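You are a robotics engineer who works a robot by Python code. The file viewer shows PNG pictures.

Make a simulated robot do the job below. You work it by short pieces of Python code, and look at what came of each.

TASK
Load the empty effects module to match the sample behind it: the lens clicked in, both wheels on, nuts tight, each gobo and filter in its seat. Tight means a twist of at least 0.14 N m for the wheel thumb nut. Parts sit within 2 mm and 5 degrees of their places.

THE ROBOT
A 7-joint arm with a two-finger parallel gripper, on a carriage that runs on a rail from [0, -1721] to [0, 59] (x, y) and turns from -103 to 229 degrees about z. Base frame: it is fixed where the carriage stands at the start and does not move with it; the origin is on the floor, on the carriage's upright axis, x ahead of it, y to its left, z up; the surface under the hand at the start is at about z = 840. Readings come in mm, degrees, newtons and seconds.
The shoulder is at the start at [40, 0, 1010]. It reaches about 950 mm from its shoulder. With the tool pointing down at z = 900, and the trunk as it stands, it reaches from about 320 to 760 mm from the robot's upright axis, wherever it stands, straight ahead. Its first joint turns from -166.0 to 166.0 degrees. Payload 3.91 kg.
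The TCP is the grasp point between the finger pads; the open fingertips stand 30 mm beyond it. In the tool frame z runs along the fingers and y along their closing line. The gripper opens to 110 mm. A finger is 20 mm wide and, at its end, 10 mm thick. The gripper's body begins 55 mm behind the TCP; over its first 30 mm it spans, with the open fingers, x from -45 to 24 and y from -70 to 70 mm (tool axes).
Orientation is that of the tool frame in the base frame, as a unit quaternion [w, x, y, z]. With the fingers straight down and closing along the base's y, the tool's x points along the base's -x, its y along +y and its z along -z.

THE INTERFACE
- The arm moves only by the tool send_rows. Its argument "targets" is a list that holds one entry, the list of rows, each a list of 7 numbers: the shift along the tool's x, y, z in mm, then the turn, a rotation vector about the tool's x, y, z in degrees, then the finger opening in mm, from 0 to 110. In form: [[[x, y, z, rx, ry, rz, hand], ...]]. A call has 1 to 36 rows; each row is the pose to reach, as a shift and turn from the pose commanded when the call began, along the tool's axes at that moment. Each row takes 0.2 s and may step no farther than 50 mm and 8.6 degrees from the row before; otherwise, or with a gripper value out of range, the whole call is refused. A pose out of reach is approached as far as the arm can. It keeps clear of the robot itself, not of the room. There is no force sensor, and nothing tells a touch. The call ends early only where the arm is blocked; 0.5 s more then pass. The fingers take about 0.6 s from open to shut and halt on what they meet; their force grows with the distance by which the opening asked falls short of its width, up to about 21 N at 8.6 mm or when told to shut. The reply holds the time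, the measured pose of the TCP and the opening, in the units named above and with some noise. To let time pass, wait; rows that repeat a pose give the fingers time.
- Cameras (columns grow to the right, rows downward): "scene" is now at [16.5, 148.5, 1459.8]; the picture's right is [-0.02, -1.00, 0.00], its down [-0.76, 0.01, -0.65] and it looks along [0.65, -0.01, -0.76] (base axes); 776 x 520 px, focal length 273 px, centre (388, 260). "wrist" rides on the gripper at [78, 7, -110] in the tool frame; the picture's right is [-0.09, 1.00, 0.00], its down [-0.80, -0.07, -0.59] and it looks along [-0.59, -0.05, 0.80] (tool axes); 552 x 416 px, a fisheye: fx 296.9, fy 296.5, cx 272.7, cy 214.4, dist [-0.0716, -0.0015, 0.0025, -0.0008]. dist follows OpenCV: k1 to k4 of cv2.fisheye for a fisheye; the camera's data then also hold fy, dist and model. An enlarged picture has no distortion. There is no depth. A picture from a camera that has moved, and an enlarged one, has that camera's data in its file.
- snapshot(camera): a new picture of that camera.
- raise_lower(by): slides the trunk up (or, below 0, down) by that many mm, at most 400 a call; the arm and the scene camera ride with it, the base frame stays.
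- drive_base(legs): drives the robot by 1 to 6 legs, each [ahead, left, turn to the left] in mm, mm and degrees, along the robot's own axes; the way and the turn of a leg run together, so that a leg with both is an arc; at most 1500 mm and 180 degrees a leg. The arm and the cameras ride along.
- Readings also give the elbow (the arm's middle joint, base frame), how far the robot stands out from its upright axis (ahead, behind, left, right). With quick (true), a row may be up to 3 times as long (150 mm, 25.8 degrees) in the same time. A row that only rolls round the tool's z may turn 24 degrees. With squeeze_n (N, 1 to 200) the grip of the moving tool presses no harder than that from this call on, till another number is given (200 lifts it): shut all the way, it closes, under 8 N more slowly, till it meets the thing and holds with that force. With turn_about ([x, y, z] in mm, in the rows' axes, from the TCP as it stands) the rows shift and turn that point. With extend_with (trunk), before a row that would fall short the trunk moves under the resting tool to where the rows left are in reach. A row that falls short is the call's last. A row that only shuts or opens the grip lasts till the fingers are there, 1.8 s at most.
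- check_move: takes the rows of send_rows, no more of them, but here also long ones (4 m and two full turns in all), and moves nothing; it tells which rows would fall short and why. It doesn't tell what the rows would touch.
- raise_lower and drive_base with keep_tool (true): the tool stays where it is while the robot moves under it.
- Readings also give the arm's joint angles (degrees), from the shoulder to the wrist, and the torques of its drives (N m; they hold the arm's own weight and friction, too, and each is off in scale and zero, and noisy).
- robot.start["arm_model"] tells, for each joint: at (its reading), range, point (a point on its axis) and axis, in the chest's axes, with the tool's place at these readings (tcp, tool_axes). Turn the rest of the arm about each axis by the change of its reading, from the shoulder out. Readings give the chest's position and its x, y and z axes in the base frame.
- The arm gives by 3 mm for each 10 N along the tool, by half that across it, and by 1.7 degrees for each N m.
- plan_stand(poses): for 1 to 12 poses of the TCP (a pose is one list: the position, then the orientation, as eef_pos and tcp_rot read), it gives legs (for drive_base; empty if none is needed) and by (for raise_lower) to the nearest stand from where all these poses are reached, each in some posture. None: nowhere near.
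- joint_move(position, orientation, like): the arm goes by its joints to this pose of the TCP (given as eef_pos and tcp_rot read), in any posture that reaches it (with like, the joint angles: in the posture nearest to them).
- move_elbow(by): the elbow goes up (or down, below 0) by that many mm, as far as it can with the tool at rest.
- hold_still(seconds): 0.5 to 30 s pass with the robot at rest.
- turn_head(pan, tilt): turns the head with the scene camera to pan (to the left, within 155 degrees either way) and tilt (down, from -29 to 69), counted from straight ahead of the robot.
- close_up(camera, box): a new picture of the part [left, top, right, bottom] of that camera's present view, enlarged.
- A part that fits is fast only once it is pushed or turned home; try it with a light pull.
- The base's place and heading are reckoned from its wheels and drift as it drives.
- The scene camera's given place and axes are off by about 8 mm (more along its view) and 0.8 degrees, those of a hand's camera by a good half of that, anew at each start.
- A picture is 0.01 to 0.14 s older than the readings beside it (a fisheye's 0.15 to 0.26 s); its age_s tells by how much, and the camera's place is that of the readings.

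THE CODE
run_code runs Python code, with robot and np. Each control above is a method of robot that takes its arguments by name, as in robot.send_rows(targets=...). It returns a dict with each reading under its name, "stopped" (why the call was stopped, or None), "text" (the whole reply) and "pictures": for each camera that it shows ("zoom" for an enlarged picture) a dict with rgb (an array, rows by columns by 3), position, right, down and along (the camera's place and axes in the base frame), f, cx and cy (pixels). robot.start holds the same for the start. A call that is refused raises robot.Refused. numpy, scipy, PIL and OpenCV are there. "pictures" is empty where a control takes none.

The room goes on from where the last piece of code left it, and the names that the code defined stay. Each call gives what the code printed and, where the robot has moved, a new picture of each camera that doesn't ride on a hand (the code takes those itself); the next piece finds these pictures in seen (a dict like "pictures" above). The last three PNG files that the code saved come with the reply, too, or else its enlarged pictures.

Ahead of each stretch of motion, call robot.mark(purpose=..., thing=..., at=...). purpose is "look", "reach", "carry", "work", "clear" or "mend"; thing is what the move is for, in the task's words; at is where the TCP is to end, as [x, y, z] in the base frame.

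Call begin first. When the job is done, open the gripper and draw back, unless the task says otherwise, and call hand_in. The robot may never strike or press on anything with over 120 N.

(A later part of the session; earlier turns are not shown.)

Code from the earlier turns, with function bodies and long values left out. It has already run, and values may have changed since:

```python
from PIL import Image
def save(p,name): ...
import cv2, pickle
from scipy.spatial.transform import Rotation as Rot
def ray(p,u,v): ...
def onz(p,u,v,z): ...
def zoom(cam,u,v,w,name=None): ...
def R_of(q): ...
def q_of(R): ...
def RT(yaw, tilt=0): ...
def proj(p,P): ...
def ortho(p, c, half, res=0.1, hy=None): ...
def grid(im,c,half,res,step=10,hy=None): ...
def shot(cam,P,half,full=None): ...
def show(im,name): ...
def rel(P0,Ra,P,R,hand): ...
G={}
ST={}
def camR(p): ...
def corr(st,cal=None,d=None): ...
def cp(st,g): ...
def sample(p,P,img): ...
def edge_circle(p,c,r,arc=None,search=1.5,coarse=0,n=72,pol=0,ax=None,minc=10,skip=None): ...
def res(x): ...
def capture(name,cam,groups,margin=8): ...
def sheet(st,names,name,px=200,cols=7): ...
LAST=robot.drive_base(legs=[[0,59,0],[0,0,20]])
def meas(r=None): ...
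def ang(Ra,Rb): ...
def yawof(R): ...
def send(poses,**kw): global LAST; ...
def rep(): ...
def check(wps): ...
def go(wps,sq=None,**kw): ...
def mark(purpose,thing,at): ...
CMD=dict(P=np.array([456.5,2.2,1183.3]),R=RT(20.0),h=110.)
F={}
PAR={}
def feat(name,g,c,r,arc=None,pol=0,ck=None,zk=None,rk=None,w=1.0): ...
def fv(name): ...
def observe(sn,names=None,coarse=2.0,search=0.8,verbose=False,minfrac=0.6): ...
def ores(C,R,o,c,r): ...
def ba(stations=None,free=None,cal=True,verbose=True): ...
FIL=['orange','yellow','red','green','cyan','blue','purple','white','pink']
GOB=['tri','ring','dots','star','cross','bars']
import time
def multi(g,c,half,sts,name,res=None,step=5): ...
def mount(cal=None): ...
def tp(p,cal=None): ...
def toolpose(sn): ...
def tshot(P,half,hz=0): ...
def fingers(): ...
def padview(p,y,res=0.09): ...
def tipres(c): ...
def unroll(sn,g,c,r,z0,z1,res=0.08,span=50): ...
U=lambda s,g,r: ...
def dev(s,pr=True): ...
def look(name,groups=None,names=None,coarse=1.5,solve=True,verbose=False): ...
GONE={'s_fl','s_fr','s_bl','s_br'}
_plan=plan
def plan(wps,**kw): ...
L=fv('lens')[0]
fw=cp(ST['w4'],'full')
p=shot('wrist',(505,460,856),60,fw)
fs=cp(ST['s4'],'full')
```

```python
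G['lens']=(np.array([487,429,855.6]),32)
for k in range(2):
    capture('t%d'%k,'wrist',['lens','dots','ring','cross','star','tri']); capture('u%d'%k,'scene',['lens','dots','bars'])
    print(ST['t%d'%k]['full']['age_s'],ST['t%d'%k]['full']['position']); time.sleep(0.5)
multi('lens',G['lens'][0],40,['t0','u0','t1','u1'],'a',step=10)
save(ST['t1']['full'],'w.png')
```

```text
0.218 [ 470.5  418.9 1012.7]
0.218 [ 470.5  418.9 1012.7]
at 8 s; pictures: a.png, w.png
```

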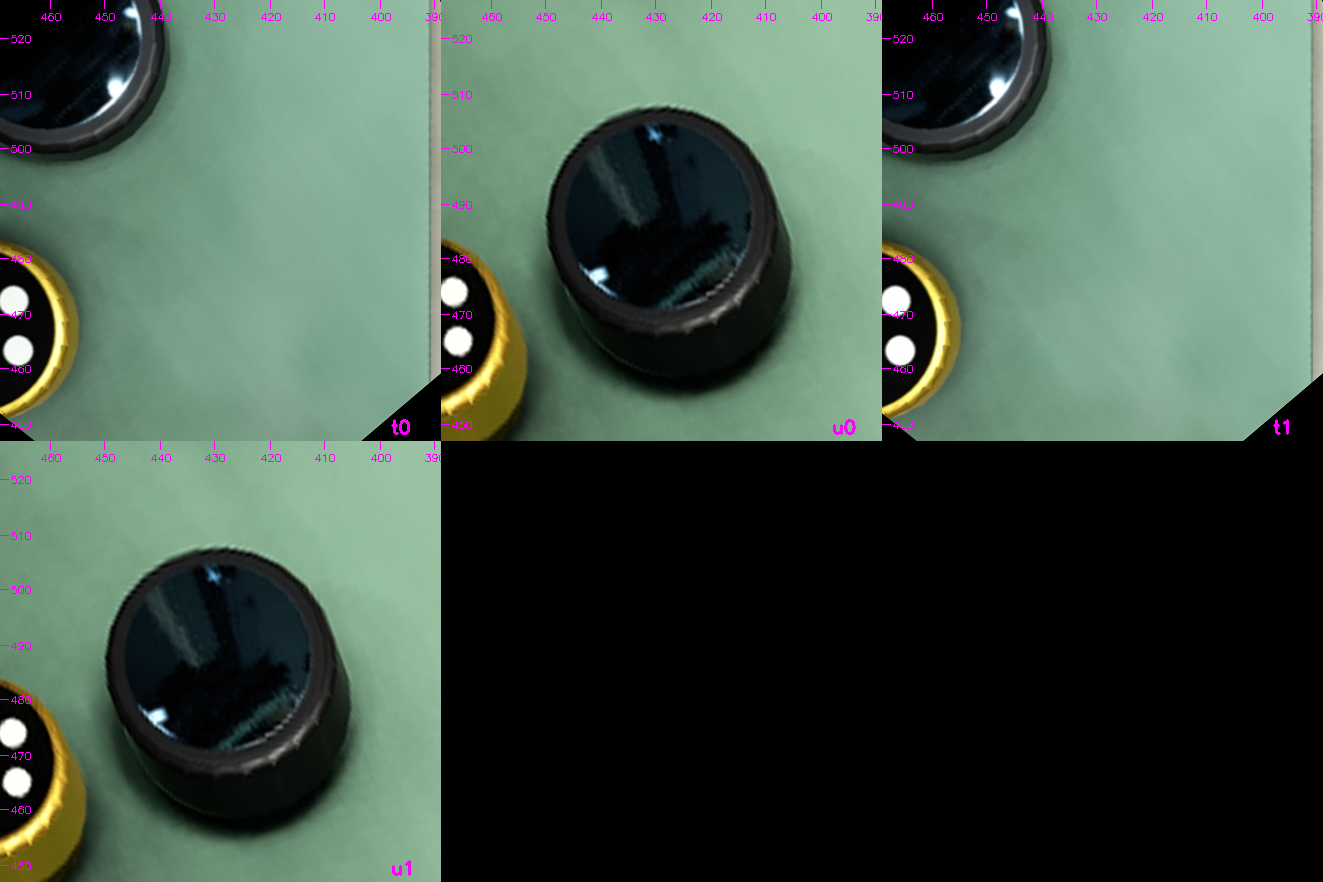

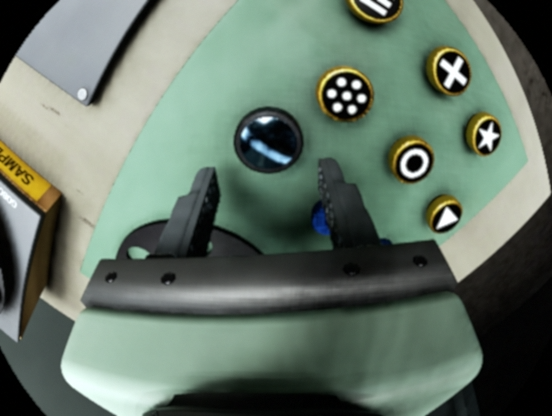

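```python
for k in ['t0','t1','u0','u1']: del ST[k]
ST['w4']['pics'].pop('x'); ST['s4']['pics'].pop('x')
feat('lens2','lens',(487,429,855.6),20.7,arc=(-80,80),pol=1,zk='lens',rk='lens'); GONE.add('lens0'); F['lens']['g']='lens0'
observe('s4',FIL+GOB+['nut1','nut2'],coarse=1.5)
mark('reach','lens',[487,429,877.5])
go([(np.array([487,429,897]),RT(70),56)],vend=5)
look('w5',coarse=2.5); save(ST['w5']['full'],'w.png')
e=edge_circle(cp(ST['w5'],'lens'),(487,429,855.6),20.7,(-80,80),1.0,5,pol=1); print(e['c'],e['r'],e['sd'])
```

```text
t 9.7 cmd [487. 429. 897.] yaw 70.0 err [-0.3 -0.6  0.6] [ 0.16 -0.03  0.05] open 55.7 q [-17.6, 37.7, 1.0, 89.0, -0.7, 53.2, -31.3] tq [-0.46, -18.76, 1.25, -6.36, 0.14, -0.09, -0.1]
['cross', 'bars', 'lens2']
{'cross': 0.06, 'bars': 0.09, 'lens2': 0.19}
w5 vision-cmd [ 0.06  0.29 -1.27] [-0.03  0.12 -0.2 ] tip [-0.    0.27 -1.27] | reading-cmd [-0.3 -0.6  0.6]
[486.71 428.87 855.6 ] 20.949043706449213 0.08142941569460127
at 10 s; pictures: scene, w.png
```

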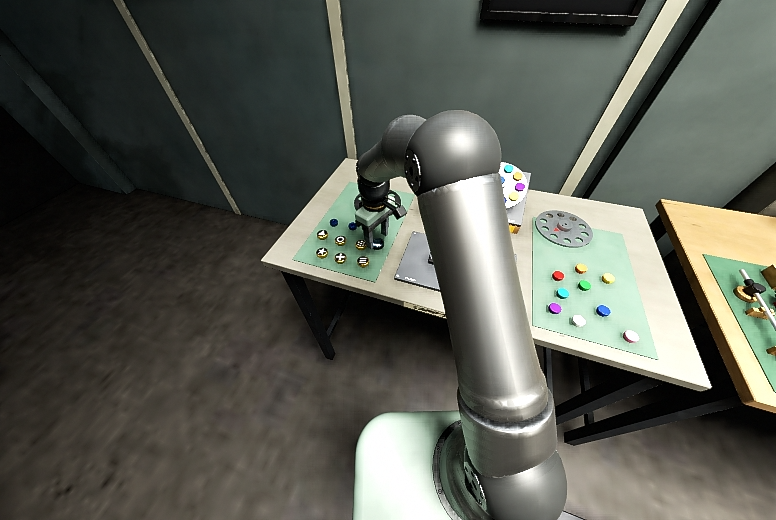

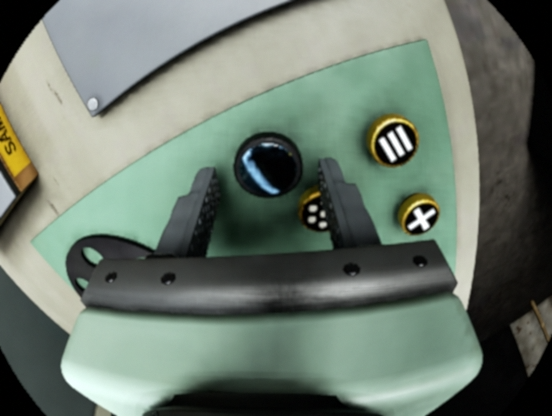

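```python
def grip(h,sq=None):
    send([(CMD['P'],CMD['R'],h)],**({'squeeze_n':sq} if sq else {}))
go([(np.array([486.8,428.7,878.5]),RT(70),56)],vend=4)
grip(0)
st=capture('w6','wrist',['lens','cross','bars']); st['cmd']=(CMD['P'].copy(),CMD['R']); fingers()
LH=tshot([0,0,22],28,5); save(LH,'a'); save(st['full'],'w.png')
```

```text
t 10.5 cmd [486.8 428.7 878.5] yaw 70.0 err [-0.3 -0.4  0. ] [ 0.16 -0.03 -0.04] open 55.7 q [-17.6, 39.1, 1.0, 89.9, -0.8, 51.0, -31.1] tq [-0.83, -19.48, 1.27, -6.06, 0.13, -0.11, -0.1]
t 11.5 cmd [486.8 428.7 878.5] yaw 70.0 err [ 0.2 -0.7 -0.1] [ 0.09  0.07 -0.04] open 40.7 q [-17.5, 39.2, 1.1, 89.8, -0.7, 51.1, -31.2] tq [-0.56, -19.3, 1.27, -6.58, 0.15, -0.01, -0.14]
Traceback (most recent call last):
  File "code23", line 7, in <module>
    LH=tshot([0,0,22],28,5); save(LH,'a'); save(st['full'],'w.png')
                             ~~~~^^^^^^^^
  File "code1", line 8, in save
    Image.fromarray(p['rgb']).save(name)
    ~~~~~~~~~~~~~~~~~~~~~~~~~~~~~~^^^^^^
ValueError: unknown file extension:
at 12 s; pictures: scene, 348_zoom.png, 350_zoom.png, 352_zoom.png
```

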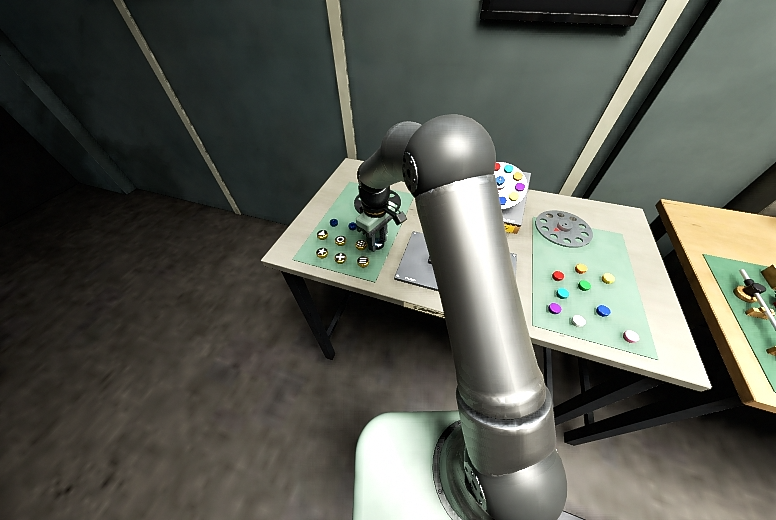

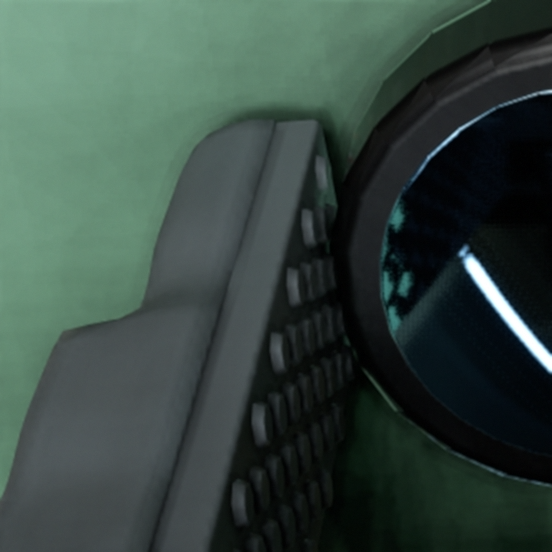

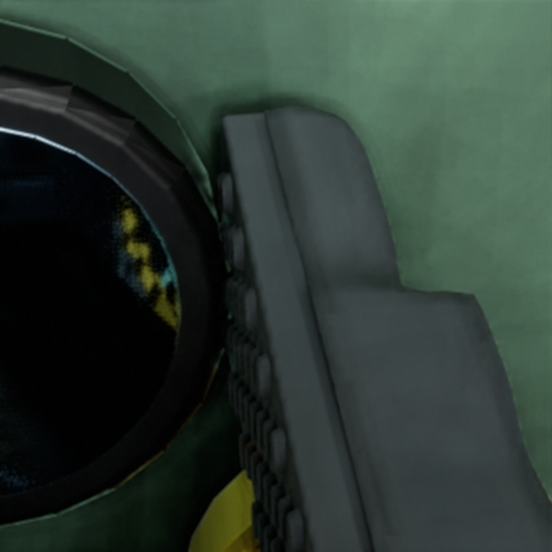

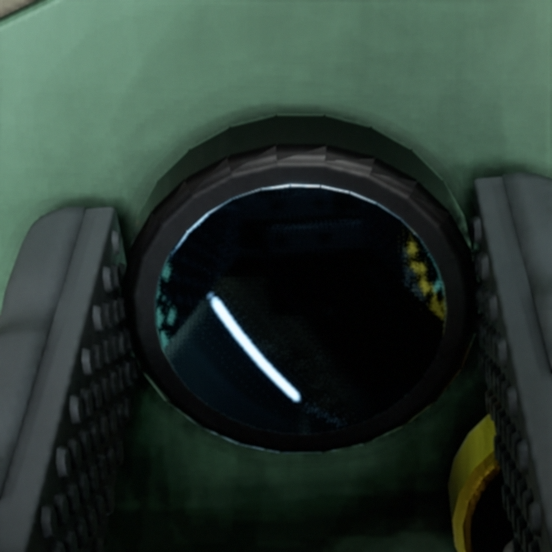

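```python
def save(p,name): Image.fromarray(p['rgb']).save(name if name.endswith('.png') else name+'.png')
GONE|={'lens'}
Sx=fv('seat_o')[0]
mark('carry','lens',[Sx[0],Sx[1],887])
go([([486.8,425,965],RT(70),0),([Sx[0],Sx[1]+4,965],RT(70),0),([Sx[0],Sx[1],915],RT(70),0)],blend=30,vend=4)
G['seat']=(Sx,28); G['gs']=(np.array([479.6,248.4,888]),35); G['cs']=(np.array([479.3,127.9,908]),35)
look('w7'); LH=tshot([0,0,22],28,5)
save(ST['w7']['full'],'w')
multi('gs',(479.6,248.4,904),9,['s0','w0','w1','s1','w2','w7'],'a',step=2); multi('cs',(479.3,127.9,926),9,['s0','w0','w1','s1','w2','w7'],'b',step=2)
```

```text
t 14.6 cmd [479.44 188.17 915.  ] yaw 70.0 err [ 0.56 -1.97  1.1 ] [ 0.16 -0.03 -0.04] open 40.7 q [3.8, 21.8, -2.1, 113.3, 1.2, 44.9, -56.7] tq [-0.78, -14.12, 0.99, -5.93, 0.13, -0.1, -0.12]
['seat_i']
{'seat_i': 0.07}
w7 vision-cmd [-0.27 -2.08 -0.04] [-0.01  0.07 -0.04] tip [-0.31 -2.08 -0.04] | reading-cmd [ 0.56 -1.97  1.1 ]
at 15 s; pictures: scene, w.png, a.png, b.png
```

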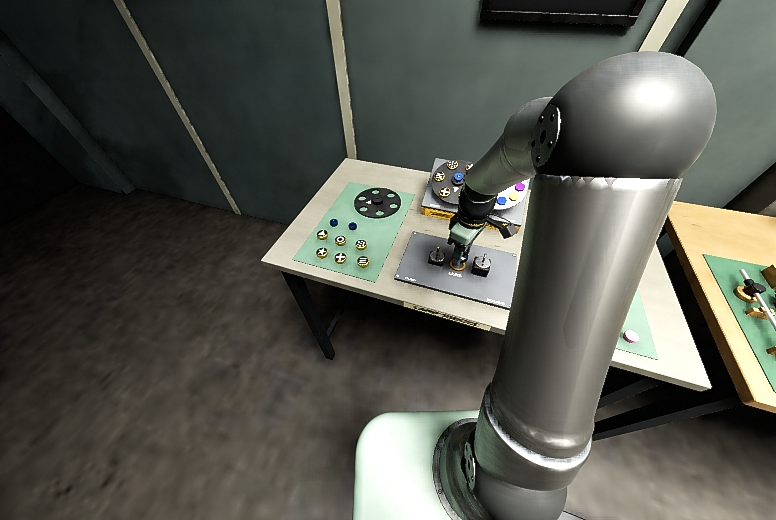

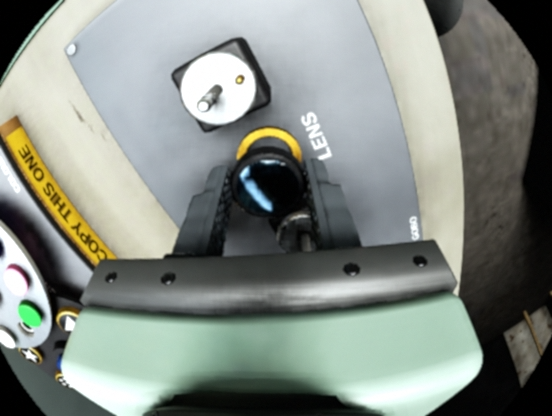

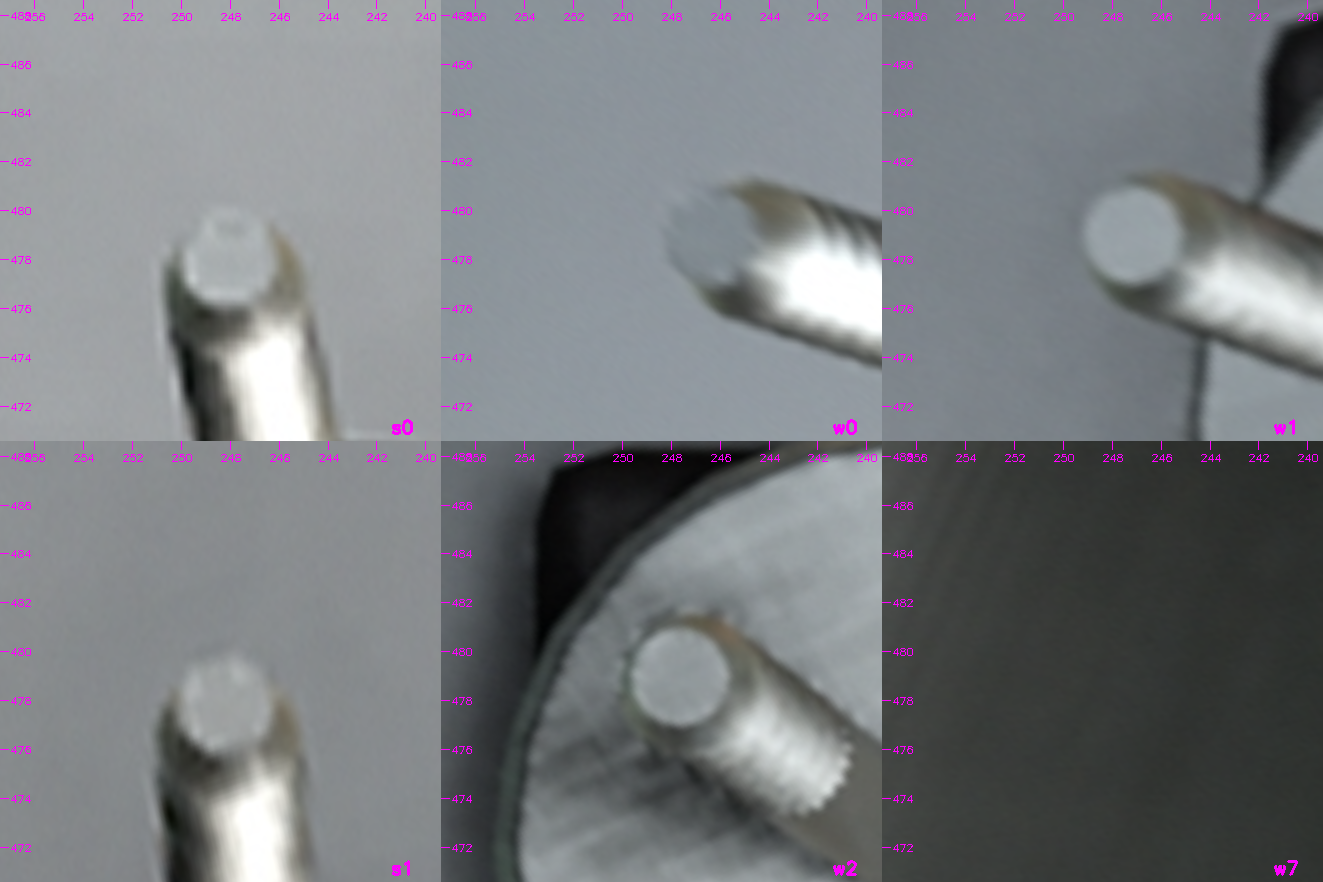

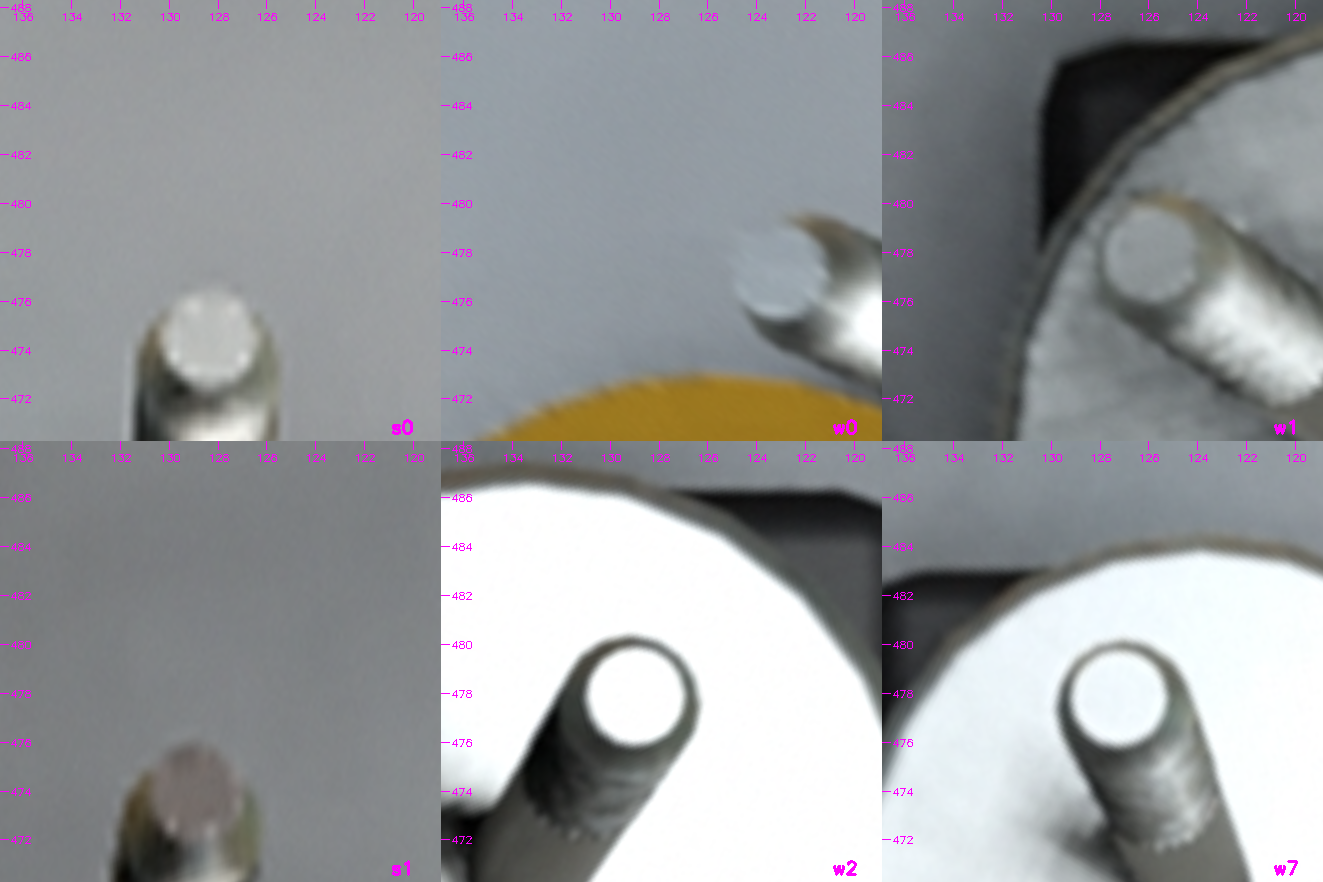

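```python
feat('gtop','gs',(479.3,248.2,902.5),2.0,pol=-1,ck='gs',rk='top')
feat('ctop','cs',(479.1,128.2,920.5),2.0,pol=-1,ck='cs',rk='top')
feat('gfl','gs',(479.3,248.2,870),19.0,pol=-1,arc=(-100,100),ck='gs',rk='fl',w=0.7)
feat('cfl','cs',(479.1,128.2,888),19.0,pol=-1,arc=(-100,100),ck='cs',rk='fl',w=0.7)
for s in ['s0','w0','w1','s1','w2','w7']: observe(s,['gtop','ctop','gfl','cfl'],coarse=1.5,search=0.5,verbose=True)
for s,n in [('w0','gtop'),('w0','ctop'),('w7','gtop'),('w7','gfl')]: ST[s]['obs'].pop(n,None)
look6=observe('w6',['cross','bars'])
ba()
for n in ['seat_o','gtop','ctop','gfl','cfl']: print(n,*fv(n))
for s in ['w2','w3','w4','w5','w6','w7']: dev(s)
print(mount()[0])
def tview(p,z,half=28,res=0.08,c=(0,0),gam=0.6):
    im=ortho(tp(p),(c[0],c[1],z),half,res); im=(255*(im/255.)**gam).astype(np.uint8)
    return grid(im,c,half,res,5)
for arc,r in [((-75,75),20.8),(None,16.8),((100,260),16.8)]:
    e=edge_circle(tp(LH),(0,0,21.5),r,arc,0.8,1.5,minc=3); print(e['c'],e['r'],e['sd'],e['frac'])
show(np.hstack([tview(LH,21.5),grid(ortho(cp(ST['w7'],'seat'),fv('seat_o')[0],28,0.08),fv('seat_o')[0],28,0.08,5)]),'a')
```

```text
s0 gtop ok [-0.1   0.12  0.  ] dr -0.11 sd 0.10 fr 0.79
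s0 ctop ok [ 0.12 -0.1   0.  ] dr -0.07 sd 0.04 fr 0.88
s0 gfl ok [-0.28  0.16  0.  ] dr -0.31 sd 0.11 fr 0.85
s0 cfl ok [ 0.11 -0.14  0.  ] dr -0.43 sd 0.09 fr 0.92
w0 gtop BAD [ 0.1  -0.42  0.  ] dr -0.23 sd 0.11 fr 0.44
w0 ctop ok [ 0.28 -0.34  0.  ] dr -0.06 sd 0.08 fr 0.73
w0 gfl ok [ 0.11 -0.18  0.  ] dr -0.45 sd 0.08 fr 0.79
w0 cfl ok [ 0.33 -0.19  0.  ] dr -0.53 sd 0.07 fr 0.88
w1 gtop ok [ 0.08 -0.06  0.  ] dr -0.04 sd 0.05 fr 1.00
w1 ctop ok [ 0.26 -0.21  0.  ] dr -0.07 sd 0.05 fr 0.90
w1 gfl ok [0.16 0.02 0.  ] dr -0.45 sd 0.09 fr 0.88
w1 cfl ok [ 0.19 -0.25  0.  ] dr -0.51 sd 0.08 fr 0.96
s1 gtop ok [-0.12  0.11  0.  ] dr -0.06 sd 0.06 fr 0.92
s1 ctop BAD [-0.03 -0.22  0.  ] dr -0.10 sd 0.06 fr 0.54
s1 gfl ok [-0.36  0.1   0.  ] dr -0.29 sd 0.10 fr 0.92
s1 cfl ok [-0.36  0.52  0.  ] dr 0.29 sd 0.10 fr 0.65
w2 gtop ok [ 0.01 -0.05  0.  ] dr -0.02 sd 0.03 fr 1.00
w2 ctop ok [ 0.18 -0.13  0.  ] dr 0.02 sd 0.02 fr 1.00
w2 gfl ok [ 0.05 -0.09  0.  ] dr -0.51 sd 0.07 fr 0.96
w2 cfl ok [ 0.05 -0.24  0.  ] dr -0.25 sd 0.06 fr 1.00
w7 ctop ok [ 0.43 -0.24  0.  ] dr 0.00 sd 0.04 fr 1.00
w7 gfl BAD [ 1.15 -0.28  0.  ] dr -0.21 sd 0.08 fr 0.38
w7 cfl ok [ 0.39 -0.39  0.  ] dr -0.23 sd 0.06 fr 1.00
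scene [-2.57  4.93 12.87 -0.27 -0.57  0.72] wrist [ 1.58  1.16 -7.24  0.27  0.35 -0.08] +- [0.3  0.34 0.99 0.06 0.07 0.09]
s1 21 d [ 0.2   0.17  0.02  0.   -0.03  0.01] rms 0.11 {'cfl': 0.73}
w2 18 d [-0.61 -0.03 -0.11  0.04  0.04 -0.07] rms 0.07 {}
w3 6 d [-0.46  0.44 -1.04  0.08  0.05  0.1 ] rms 0.06 {}
w4 5 d [-0.18 -0.12 -0.19  0.02 -0.04 -0.02] rms 0.06 {}
s4 17 d [-0.23 -0.15  0.1  -0.02  0.    0.02] rms 0.09 {}
w5 3 d [ 1.14  0.44  0.57  0.   -0.04  0.13] rms 0.06 {}
w6 1 d [-0.03 -0.38 -0.02  0.02 -0.   -0.01] rms 0.02 {}
w7 3 d [-0.53  0.05  0.74 -0.07 -0.01  0.03] rms 0.06 {}
seat_o [479.43 187.94 855.68] 20.985466328455633
gtop [479.43 247.96 902.88] 1.966333030645946
ctop [479.31 127.9  920.9 ] 1.966333030645946
gfl [479.43 247.96 870.27] 18.613546661302106
cfl [479.31 127.9  888.38] 18.613546661302106
w2 vision-cmd [-0.16 -1.62 -0.52] [-0.16  0.08  0.22] tip [-0.2  -1.7  -0.52] | reading-cmd [-1.  -1.6  1.1]
w3 vision-cmd [-1.09 -1.85 -0.17] [-0.12  0.15  0.04] tip [-1.17 -1.91 -0.17] | reading-cmd [-0.6 -1.   0.9]
w4 vision-cmd [ 0.19 -1.02 -0.14] [-0.1  -0.16 -0.06] tip [ 0.27 -1.07 -0.14] | reading-cmd [ 1.41 -0.54  0.  ]
w5 vision-cmd [ 0.03  0.06 -0.91] [ 0.01  0.04 -0.06] tip [ 0.01  0.06 -0.91] | reading-cmd [-0.3 -0.6  0.6]
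w6 vision-cmd [-0.01 -1.37 -0.06] [-0.03  0.02  0.03] tip [-0.02 -1.38 -0.06] | reading-cmd [ 0.2 -0.7 -0.1]
w7 vision-cmd [-0.18 -2.04 -0.36] [ 0.04  0.09 -0.06] tip [-0.23 -2.02 -0.36] | reading-cmd [ 0.56 -1.97  1.1 ]
[  81.22    8.67 -116.51]
[-1.2  -0.14 21.5 ] 20.630151574999715 0.08958198227593271 0.8055555555555556
[-2.3  -0.31 21.5 ] 16.938546392062054 0.0877704516379292 0.8888888888888888
[-2.46 -0.29 21.5 ] 17.06375613440933 0.04980056088969754 0.9027777777777778
at 15 s; pictures: a.png
```

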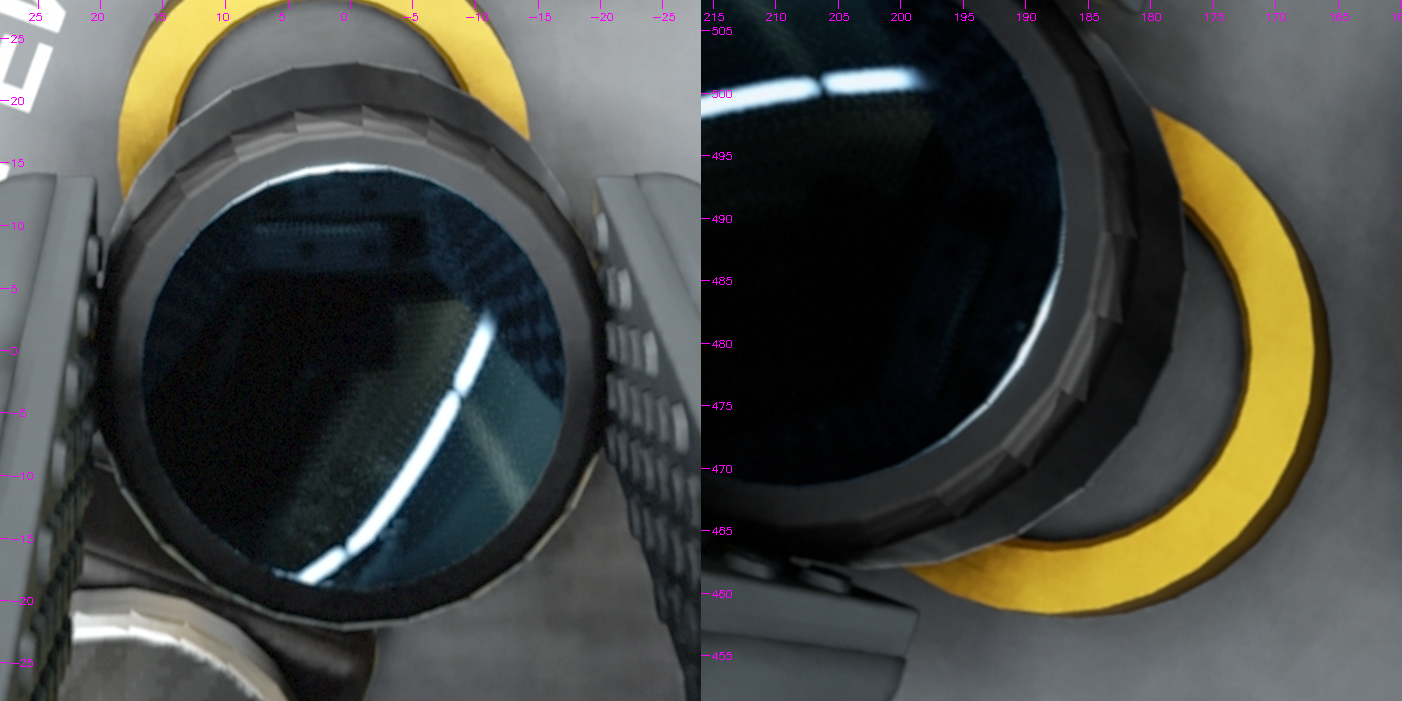

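```python
ST['s1']['obs'].pop('cfl',None)
feat('glass','lens',(530.1,469.3,857.3),17.0,ck='lens')
for s in ['s0','s1','w1','w2','w3']:
    e=edge_circle(cp(ST[s],'lens'),*fv('glass'),None,0.6,0.7,minc=3); print(s,e['c'],e['r'],e['sd'],e['frac'])
    rays=(e['E']-cp(ST[s],'lens')['position'])@camR(cp(ST[s],'lens')); rays/=np.linalg.norm(rays,axis=1)[:,None]
    ST[s]['obs']['glass']=dict(rays=rays[::6],dist=e['dist'])
F['glass']['g']='lens0'
ba(verbose=False); print(fv('glass'),fv('lens'),fv('lens2'))
Pt,Rt=toolpose('w6'); zg=Pt[2]-PAR['z:glass']
e=edge_circle(tp(LH),(-2,0,zg),17,None,0.6,1,minc=3); print('in hand',e['c'],e['r'], 'from pick',Rt.T@(fv('lens2')[0]-Pt))
off=e['c'].copy(); off[2]=0
eP,eW,eT=dev('w7')
tgt=fv('seat_o')[0]-RT(70)@off-eT; tgt[2]=894.3
go([(tgt,RT(70),0)],vend=3)
look('w8',['seat','cs'],['ctop','cfl','seat_i'])
Pt,Rt=toolpose('w8'); print('lens bottom',Pt+Rt@(off+[0,0,36.3]),'seat',fv('seat_o')[0])
save(tshot([0,0,26],32,5),'a')
```

```text
s0 [529.99 468.72 857.3 ] 16.811839421650134 0.09023051372184071 0.8611111111111112
s1 [529.95 468.7  857.3 ] 16.814627018233068 0.10727706250886485 0.9027777777777778
w1 [530.17 468.75 857.3 ] 16.737798009277533 0.08005491209582707 0.75
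w2 [530.18 468.85 857.3 ] 16.677748447007986 0.11693075430076874 0.9722222222222222
w3 [530.21 468.8  857.3 ] 16.87670012525406 0.059125699999878094 0.7777777777777778
(array([530.17, 468.84, 857.23]), np.float64(16.821898354822522)) (array([530.17, 468.84, 856.08]), np.float64(20.812144662216937)) (array([486.84, 428.73, 856.08]), np.float64(20.812144662216937))
in hand [-2.14 -0.3  21.23] 16.905782552793635 from pick [-1.33  0.41 22.38]
w7 vision-cmd [-0.18 -2.05 -0.35] [ 0.04  0.09 -0.07] tip [-0.22 -2.03 -0.35] | reading-cmd [ 0.56 -1.97  1.1 ]
t 15.6 cmd [478.64 188.06 894.3 ] yaw 70.0 err [ 0.56 -2.56 -0.1 ] [ 0.09  0.07 -0.04] open 40.7 q [4.0, 23.8, -2.0, 114.4, 1.3, 41.9, -56.7] tq [-0.8, -14.52, 0.99, -5.87, 0.13, 0.05, -0.11]
['ctop', 'cfl']
{'ctop': 0.04, 'cfl': 0.09}
w8 vision-cmd [-0.42 -2.12 -1.  ] [0.07 0.1  0.09] tip [-0.48 -2.08 -1.  ] | reading-cmd [ 0.56 -2.56 -0.1 ]
lens bottom [479.16 187.9  857.  ] seat [479.42 187.94 855.73]
at 16 s; pictures: scene, a.png
```

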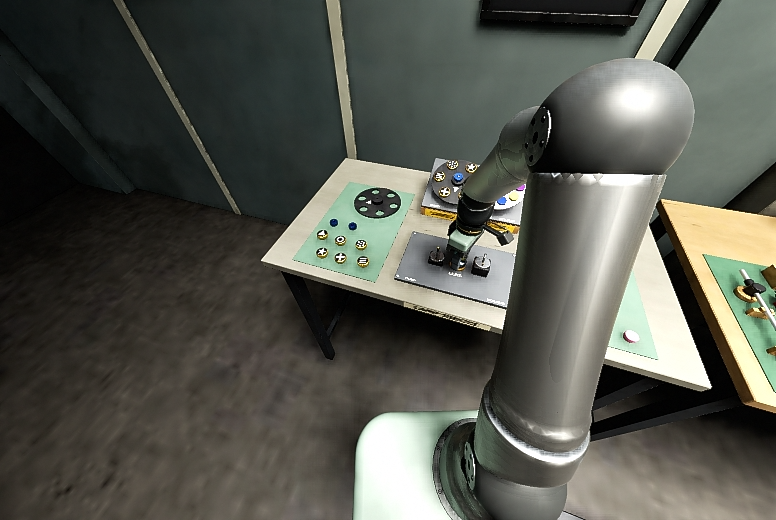

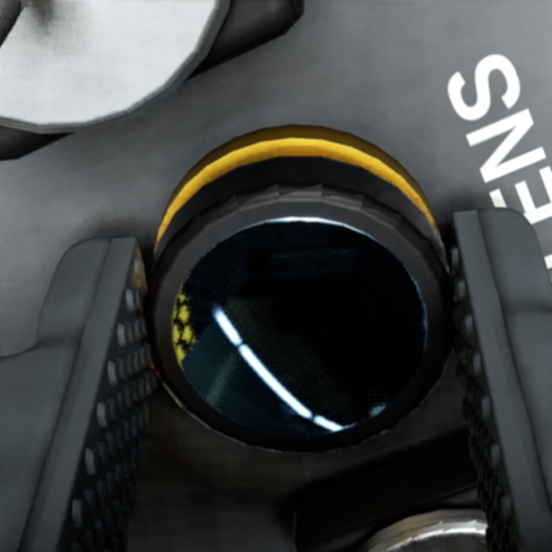

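```python
AM=robot.start['arm_model']
def fk(q,r=None):
    r=r or LAST
    pts=np.array(AM['point'],float); axs=np.array(AM['axis'],float); tcp=np.array(AM['tcp'],float); T=np.array(AM['tool_axes'],float).T
    for i in range(7):
        Rj=Rot.from_rotvec(axs[i]/np.linalg.norm(axs[i])*(q[i]-AM['at'][i]),degrees=True).as_matrix(); o=pts[i].copy()
        pts[i+1:]=(pts[i+1:]-o)@Rj.T+o; axs[i+1:]=axs[i+1:]@Rj.T; tcp=Rj@(tcp-o)+o; T=Rj@T
    Rc=np.array(r['chest axes'],float).T; c=np.array(r['chest position'],float)
    return pts@Rc.T+c,axs@Rc.T,Rc@tcp+c,Rc@T
def force(ref,r=None):
    r=r or LAST
    pts,axs,tcp,T=fk(r['joint angles'],r); tip=tcp+30*T[:,2]
    J=np.cross(axs,(tip-pts)/1000); dt=np.array(r['joint torques'])-np.array(ref['joint torques'])
    w=1/np.array([.5,.6,.4,.4,.1,.1,.1])
    return np.linalg.lstsq(J*w[:,None],dt*w,rcond=None)[0]   # force that the hand puts on things
REF=LAST
mark('work','lens',[478.9,188.0,887])
go([(CMD['P']+[0.2,0,-11],RT(70),0)],acc=3,vend=1.5,vmax=3)
print('force',force(REF))
look('w9',['seat','cs'],['ctop','cfl'])
LH2=tshot([0,0,22],28,5); e=edge_circle(tp(LH2),(-2,0,zg),17,None,0.6,1.5,minc=3); print('in hand',e['c'],e['r'])
Pt,Rt=toolpose('w9'); print('lens bottom',Pt+Rt@(off+[0,0,36.3]))
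save(tshot([0,0,26],32,5),'a'); save(shot('scene',(479,188,862),35,cp(capture('s9','scene',[]),'full')),'b')
```

```text
t 16.7 cmd [478.84 188.06 883.3 ] yaw 70.0 err [ 1.06 -0.36  5.9 ] [ 0.16 -0.03 -0.04] open 40.7 q [4.0, 24.6, -1.9, 114.4, 1.4, 41.0, -56.7] tq [-0.6, -9.93, 1.01, -3.49, 0.1, -0.34, -0.1]
force [  1.58   0.19 -11.12]
['ctop', 'cfl']
{'ctop': 0.04, 'cfl': 0.13}
w9 vision-cmd [-0.29 -1.53  4.58] [ 0.12  0.11 -0.01] tip [-0.35 -1.46  4.58] | reading-cmd [ 1.06 -0.36  5.9 ]
in hand [-2.21 -0.29 21.23] 16.910154941183713
lens bottom [479.49 188.52 851.58]
at 17 s; pictures: scene, a.png, b.png
```

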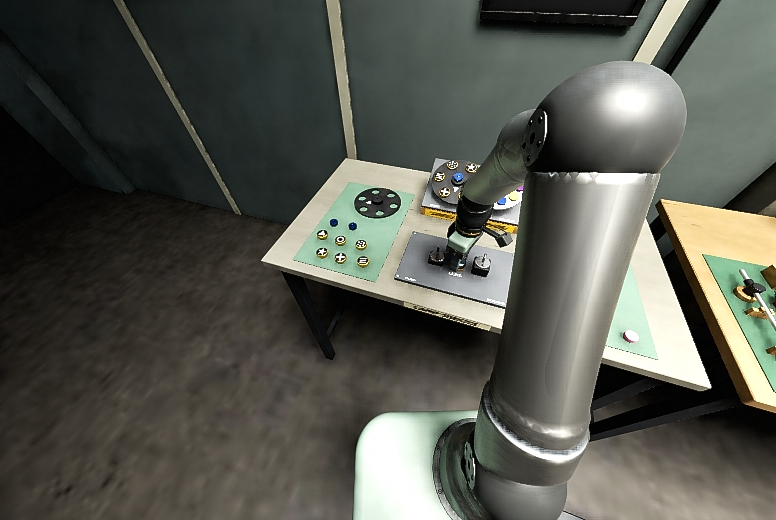

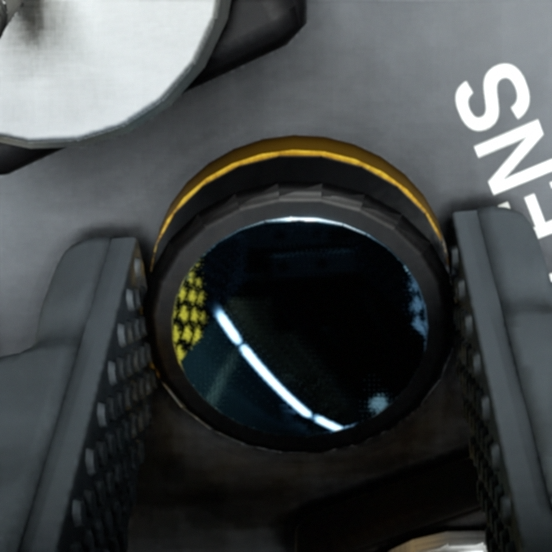

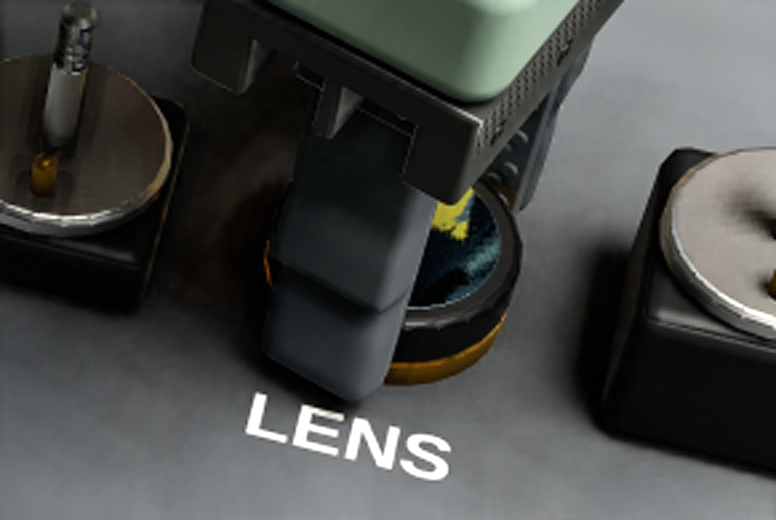

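```python
A9=tshot([0,0,26],32,5)
go([(CMD['P']+[0,0,-4],RT(70),0)],acc=2,vend=1.5,vmax=2)
print('force',force(REF))
look('w10',['seat','cs'],['ctop','cfl'])
LH2=tshot([0,0,22],28,5); e=edge_circle(tp(LH2),(-2,0,zg),17,None,0.6,1.5,minc=3); print('in hand',e['c'],e['r'])
Pt,Rt=toolpose('w10'); print('lens bottom',Pt+Rt@(off+[0,0,36.3]))
A10=tshot([0,0,26],32,5)
show(np.hstack([A9['rgb'],A10['rgb']]),'a'); save(shot('scene',(479,188,862),35,cp(capture('s9','scene',[]),'full')),'b')
```

```text
t 17.4 cmd [478.84 188.06 879.3 ] yaw 70.0 err [ 0.96 -0.46  9.8 ] [ 0.16 -0.03 -0.04] open 40.7 q [4.1, 24.6, -1.8, 114.4, 1.4, 41.0, -56.8] tq [-0.39, -6.12, 1.32, -1.45, 0.19, -0.86, -0.16]
force [  3.49   1.09 -21.18]
['ctop', 'cfl']
{'ctop': 0.05, 'cfl': 0.12}
w10 vision-cmd [-0.26 -1.56  8.56] [ 0.16  0.08 -0.02] tip [-0.3  -1.47  8.56] | reading-cmd [ 0.96 -0.46  9.8 ]
in hand [-2.21 -0.3  21.23] 16.903378431523528
lens bottom [479.54 188.52 851.56]
at 17 s; pictures: scene, a.png, b.png
```

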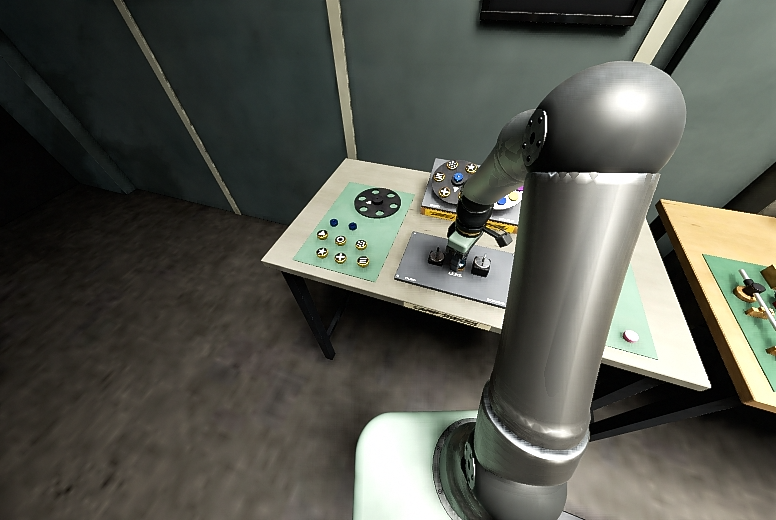

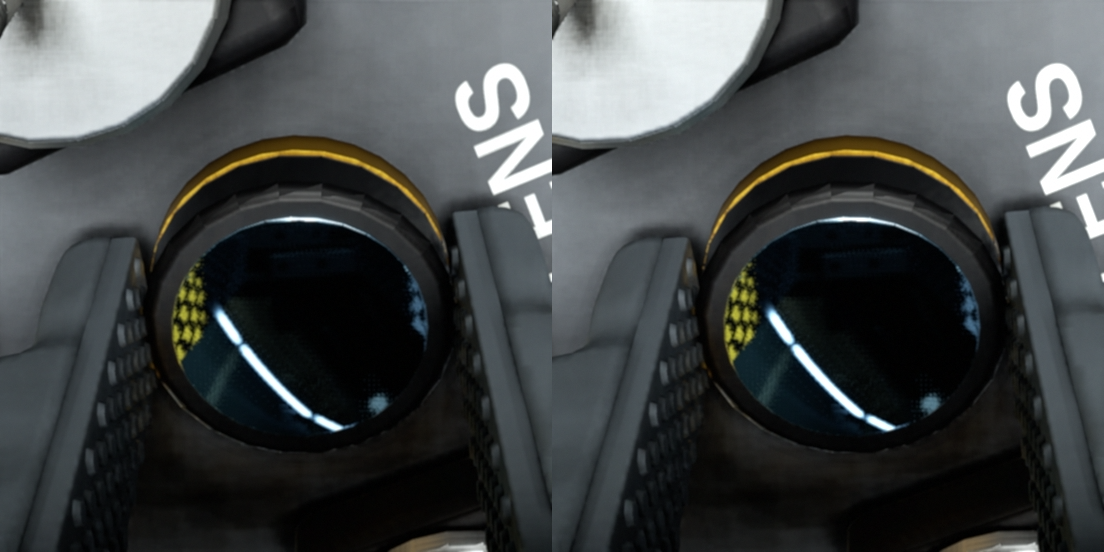

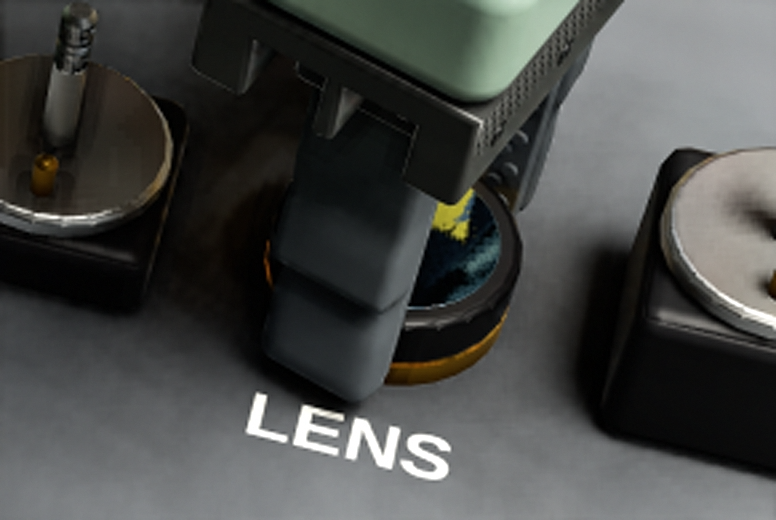

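```python
go([(np.r_[CMD['P'][:2],890.8],RT(70),0)],acc=4,vend=1.5,vmax=5)
print('force',force(REF))
look('w11',['seat','cs'],['ctop','cfl'])
LH2=tshot([0,0,22],28,5); e=edge_circle(tp(LH2),(-2,0,zg),17,None,0.6,1.5,minc=3); print('in hand',e['c'],e['r'])
Pt,Rt=toolpose('w11'); print('lens bottom',Pt+Rt@(off+[0,0,36.3]))
show(np.hstack([A10['rgb'],tshot([0,0,26],32,5)['rgb']]),'a')
```

```text
t 18.3 cmd [478.84 188.06 890.8 ] yaw 70.0 err [ 1.06 -0.36 -1.7 ] [ 0.16 -0.03 -0.04] open 40.7 q [4.1, 24.4, -1.8, 114.5, 1.3, 41.1, -56.7] tq [-0.84, -17.69, 0.98, -6.46, 0.07, 0.15, -0.09]
force [-0.61 -0.34  5.57]
['ctop', 'cfl']
{'ctop': 0.04, 'cfl': 0.12}
w11 vision-cmd [-0.31 -1.58 -2.86] [ 0.12  0.15 -0.03] tip [-0.39 -1.51 -2.86] | reading-cmd [ 1.06 -0.36 -1.7 ]
in hand [-2.22 -0.3  21.23] 16.90044979043232
lens bottom [479.44 188.47 851.64]
at 18 s; pictures: scene, a.png
```

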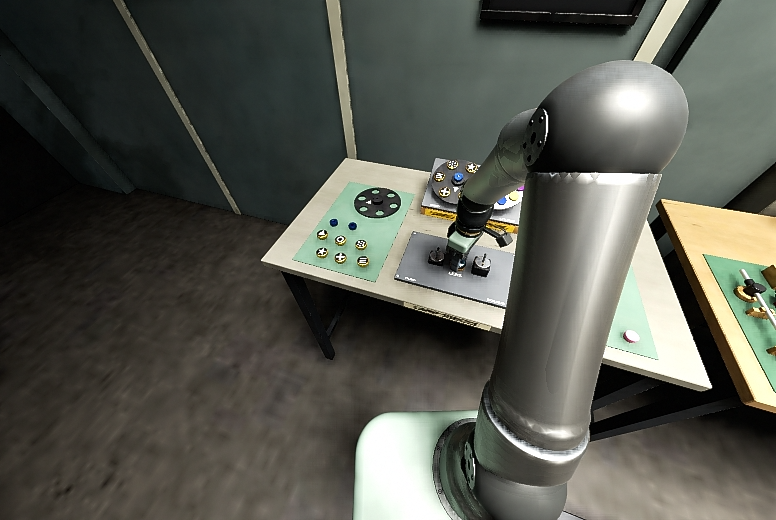

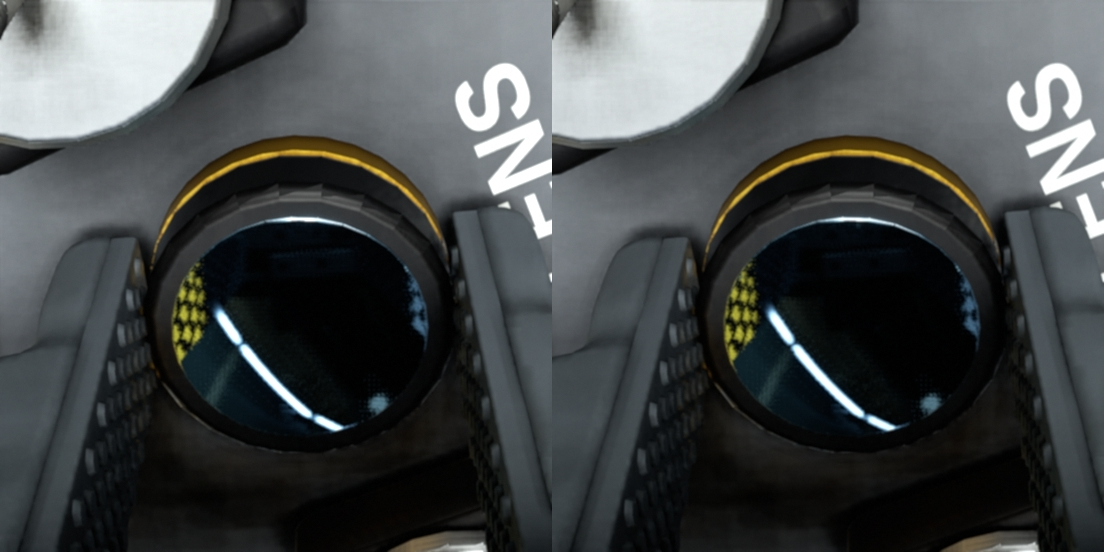

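```python
for k in ['w9','w10','w11']: del ST[k]
GONE|={'seat'}
capture('s9','scene',[g for g in G if g not in GONE]); observe('s9',GOB+['nut1','nut2'])
ba(['s9'],free=[],cal=False,verbose=False)
show(np.hstack([grid(ortho(cp(ST['s9'],'gw'),(682,498,848),90,0.25),(682,498),90,0.25,20),grid(ortho(cp(ST['s4'],'cw'),(740,-100,848),90,0.25),(740,-100),90,0.25,20)]),'a')
multi('gs',(473,248,870.3),12,['s0','w0','w1','s1','w2'],'b',step=2)
multi('cs',(473,128,888.4),12,['s0','w0','w1','w2','w7','w8'],'c',step=2)
```

```text
at 18 s; pictures: a.png, b.png, c.png
```

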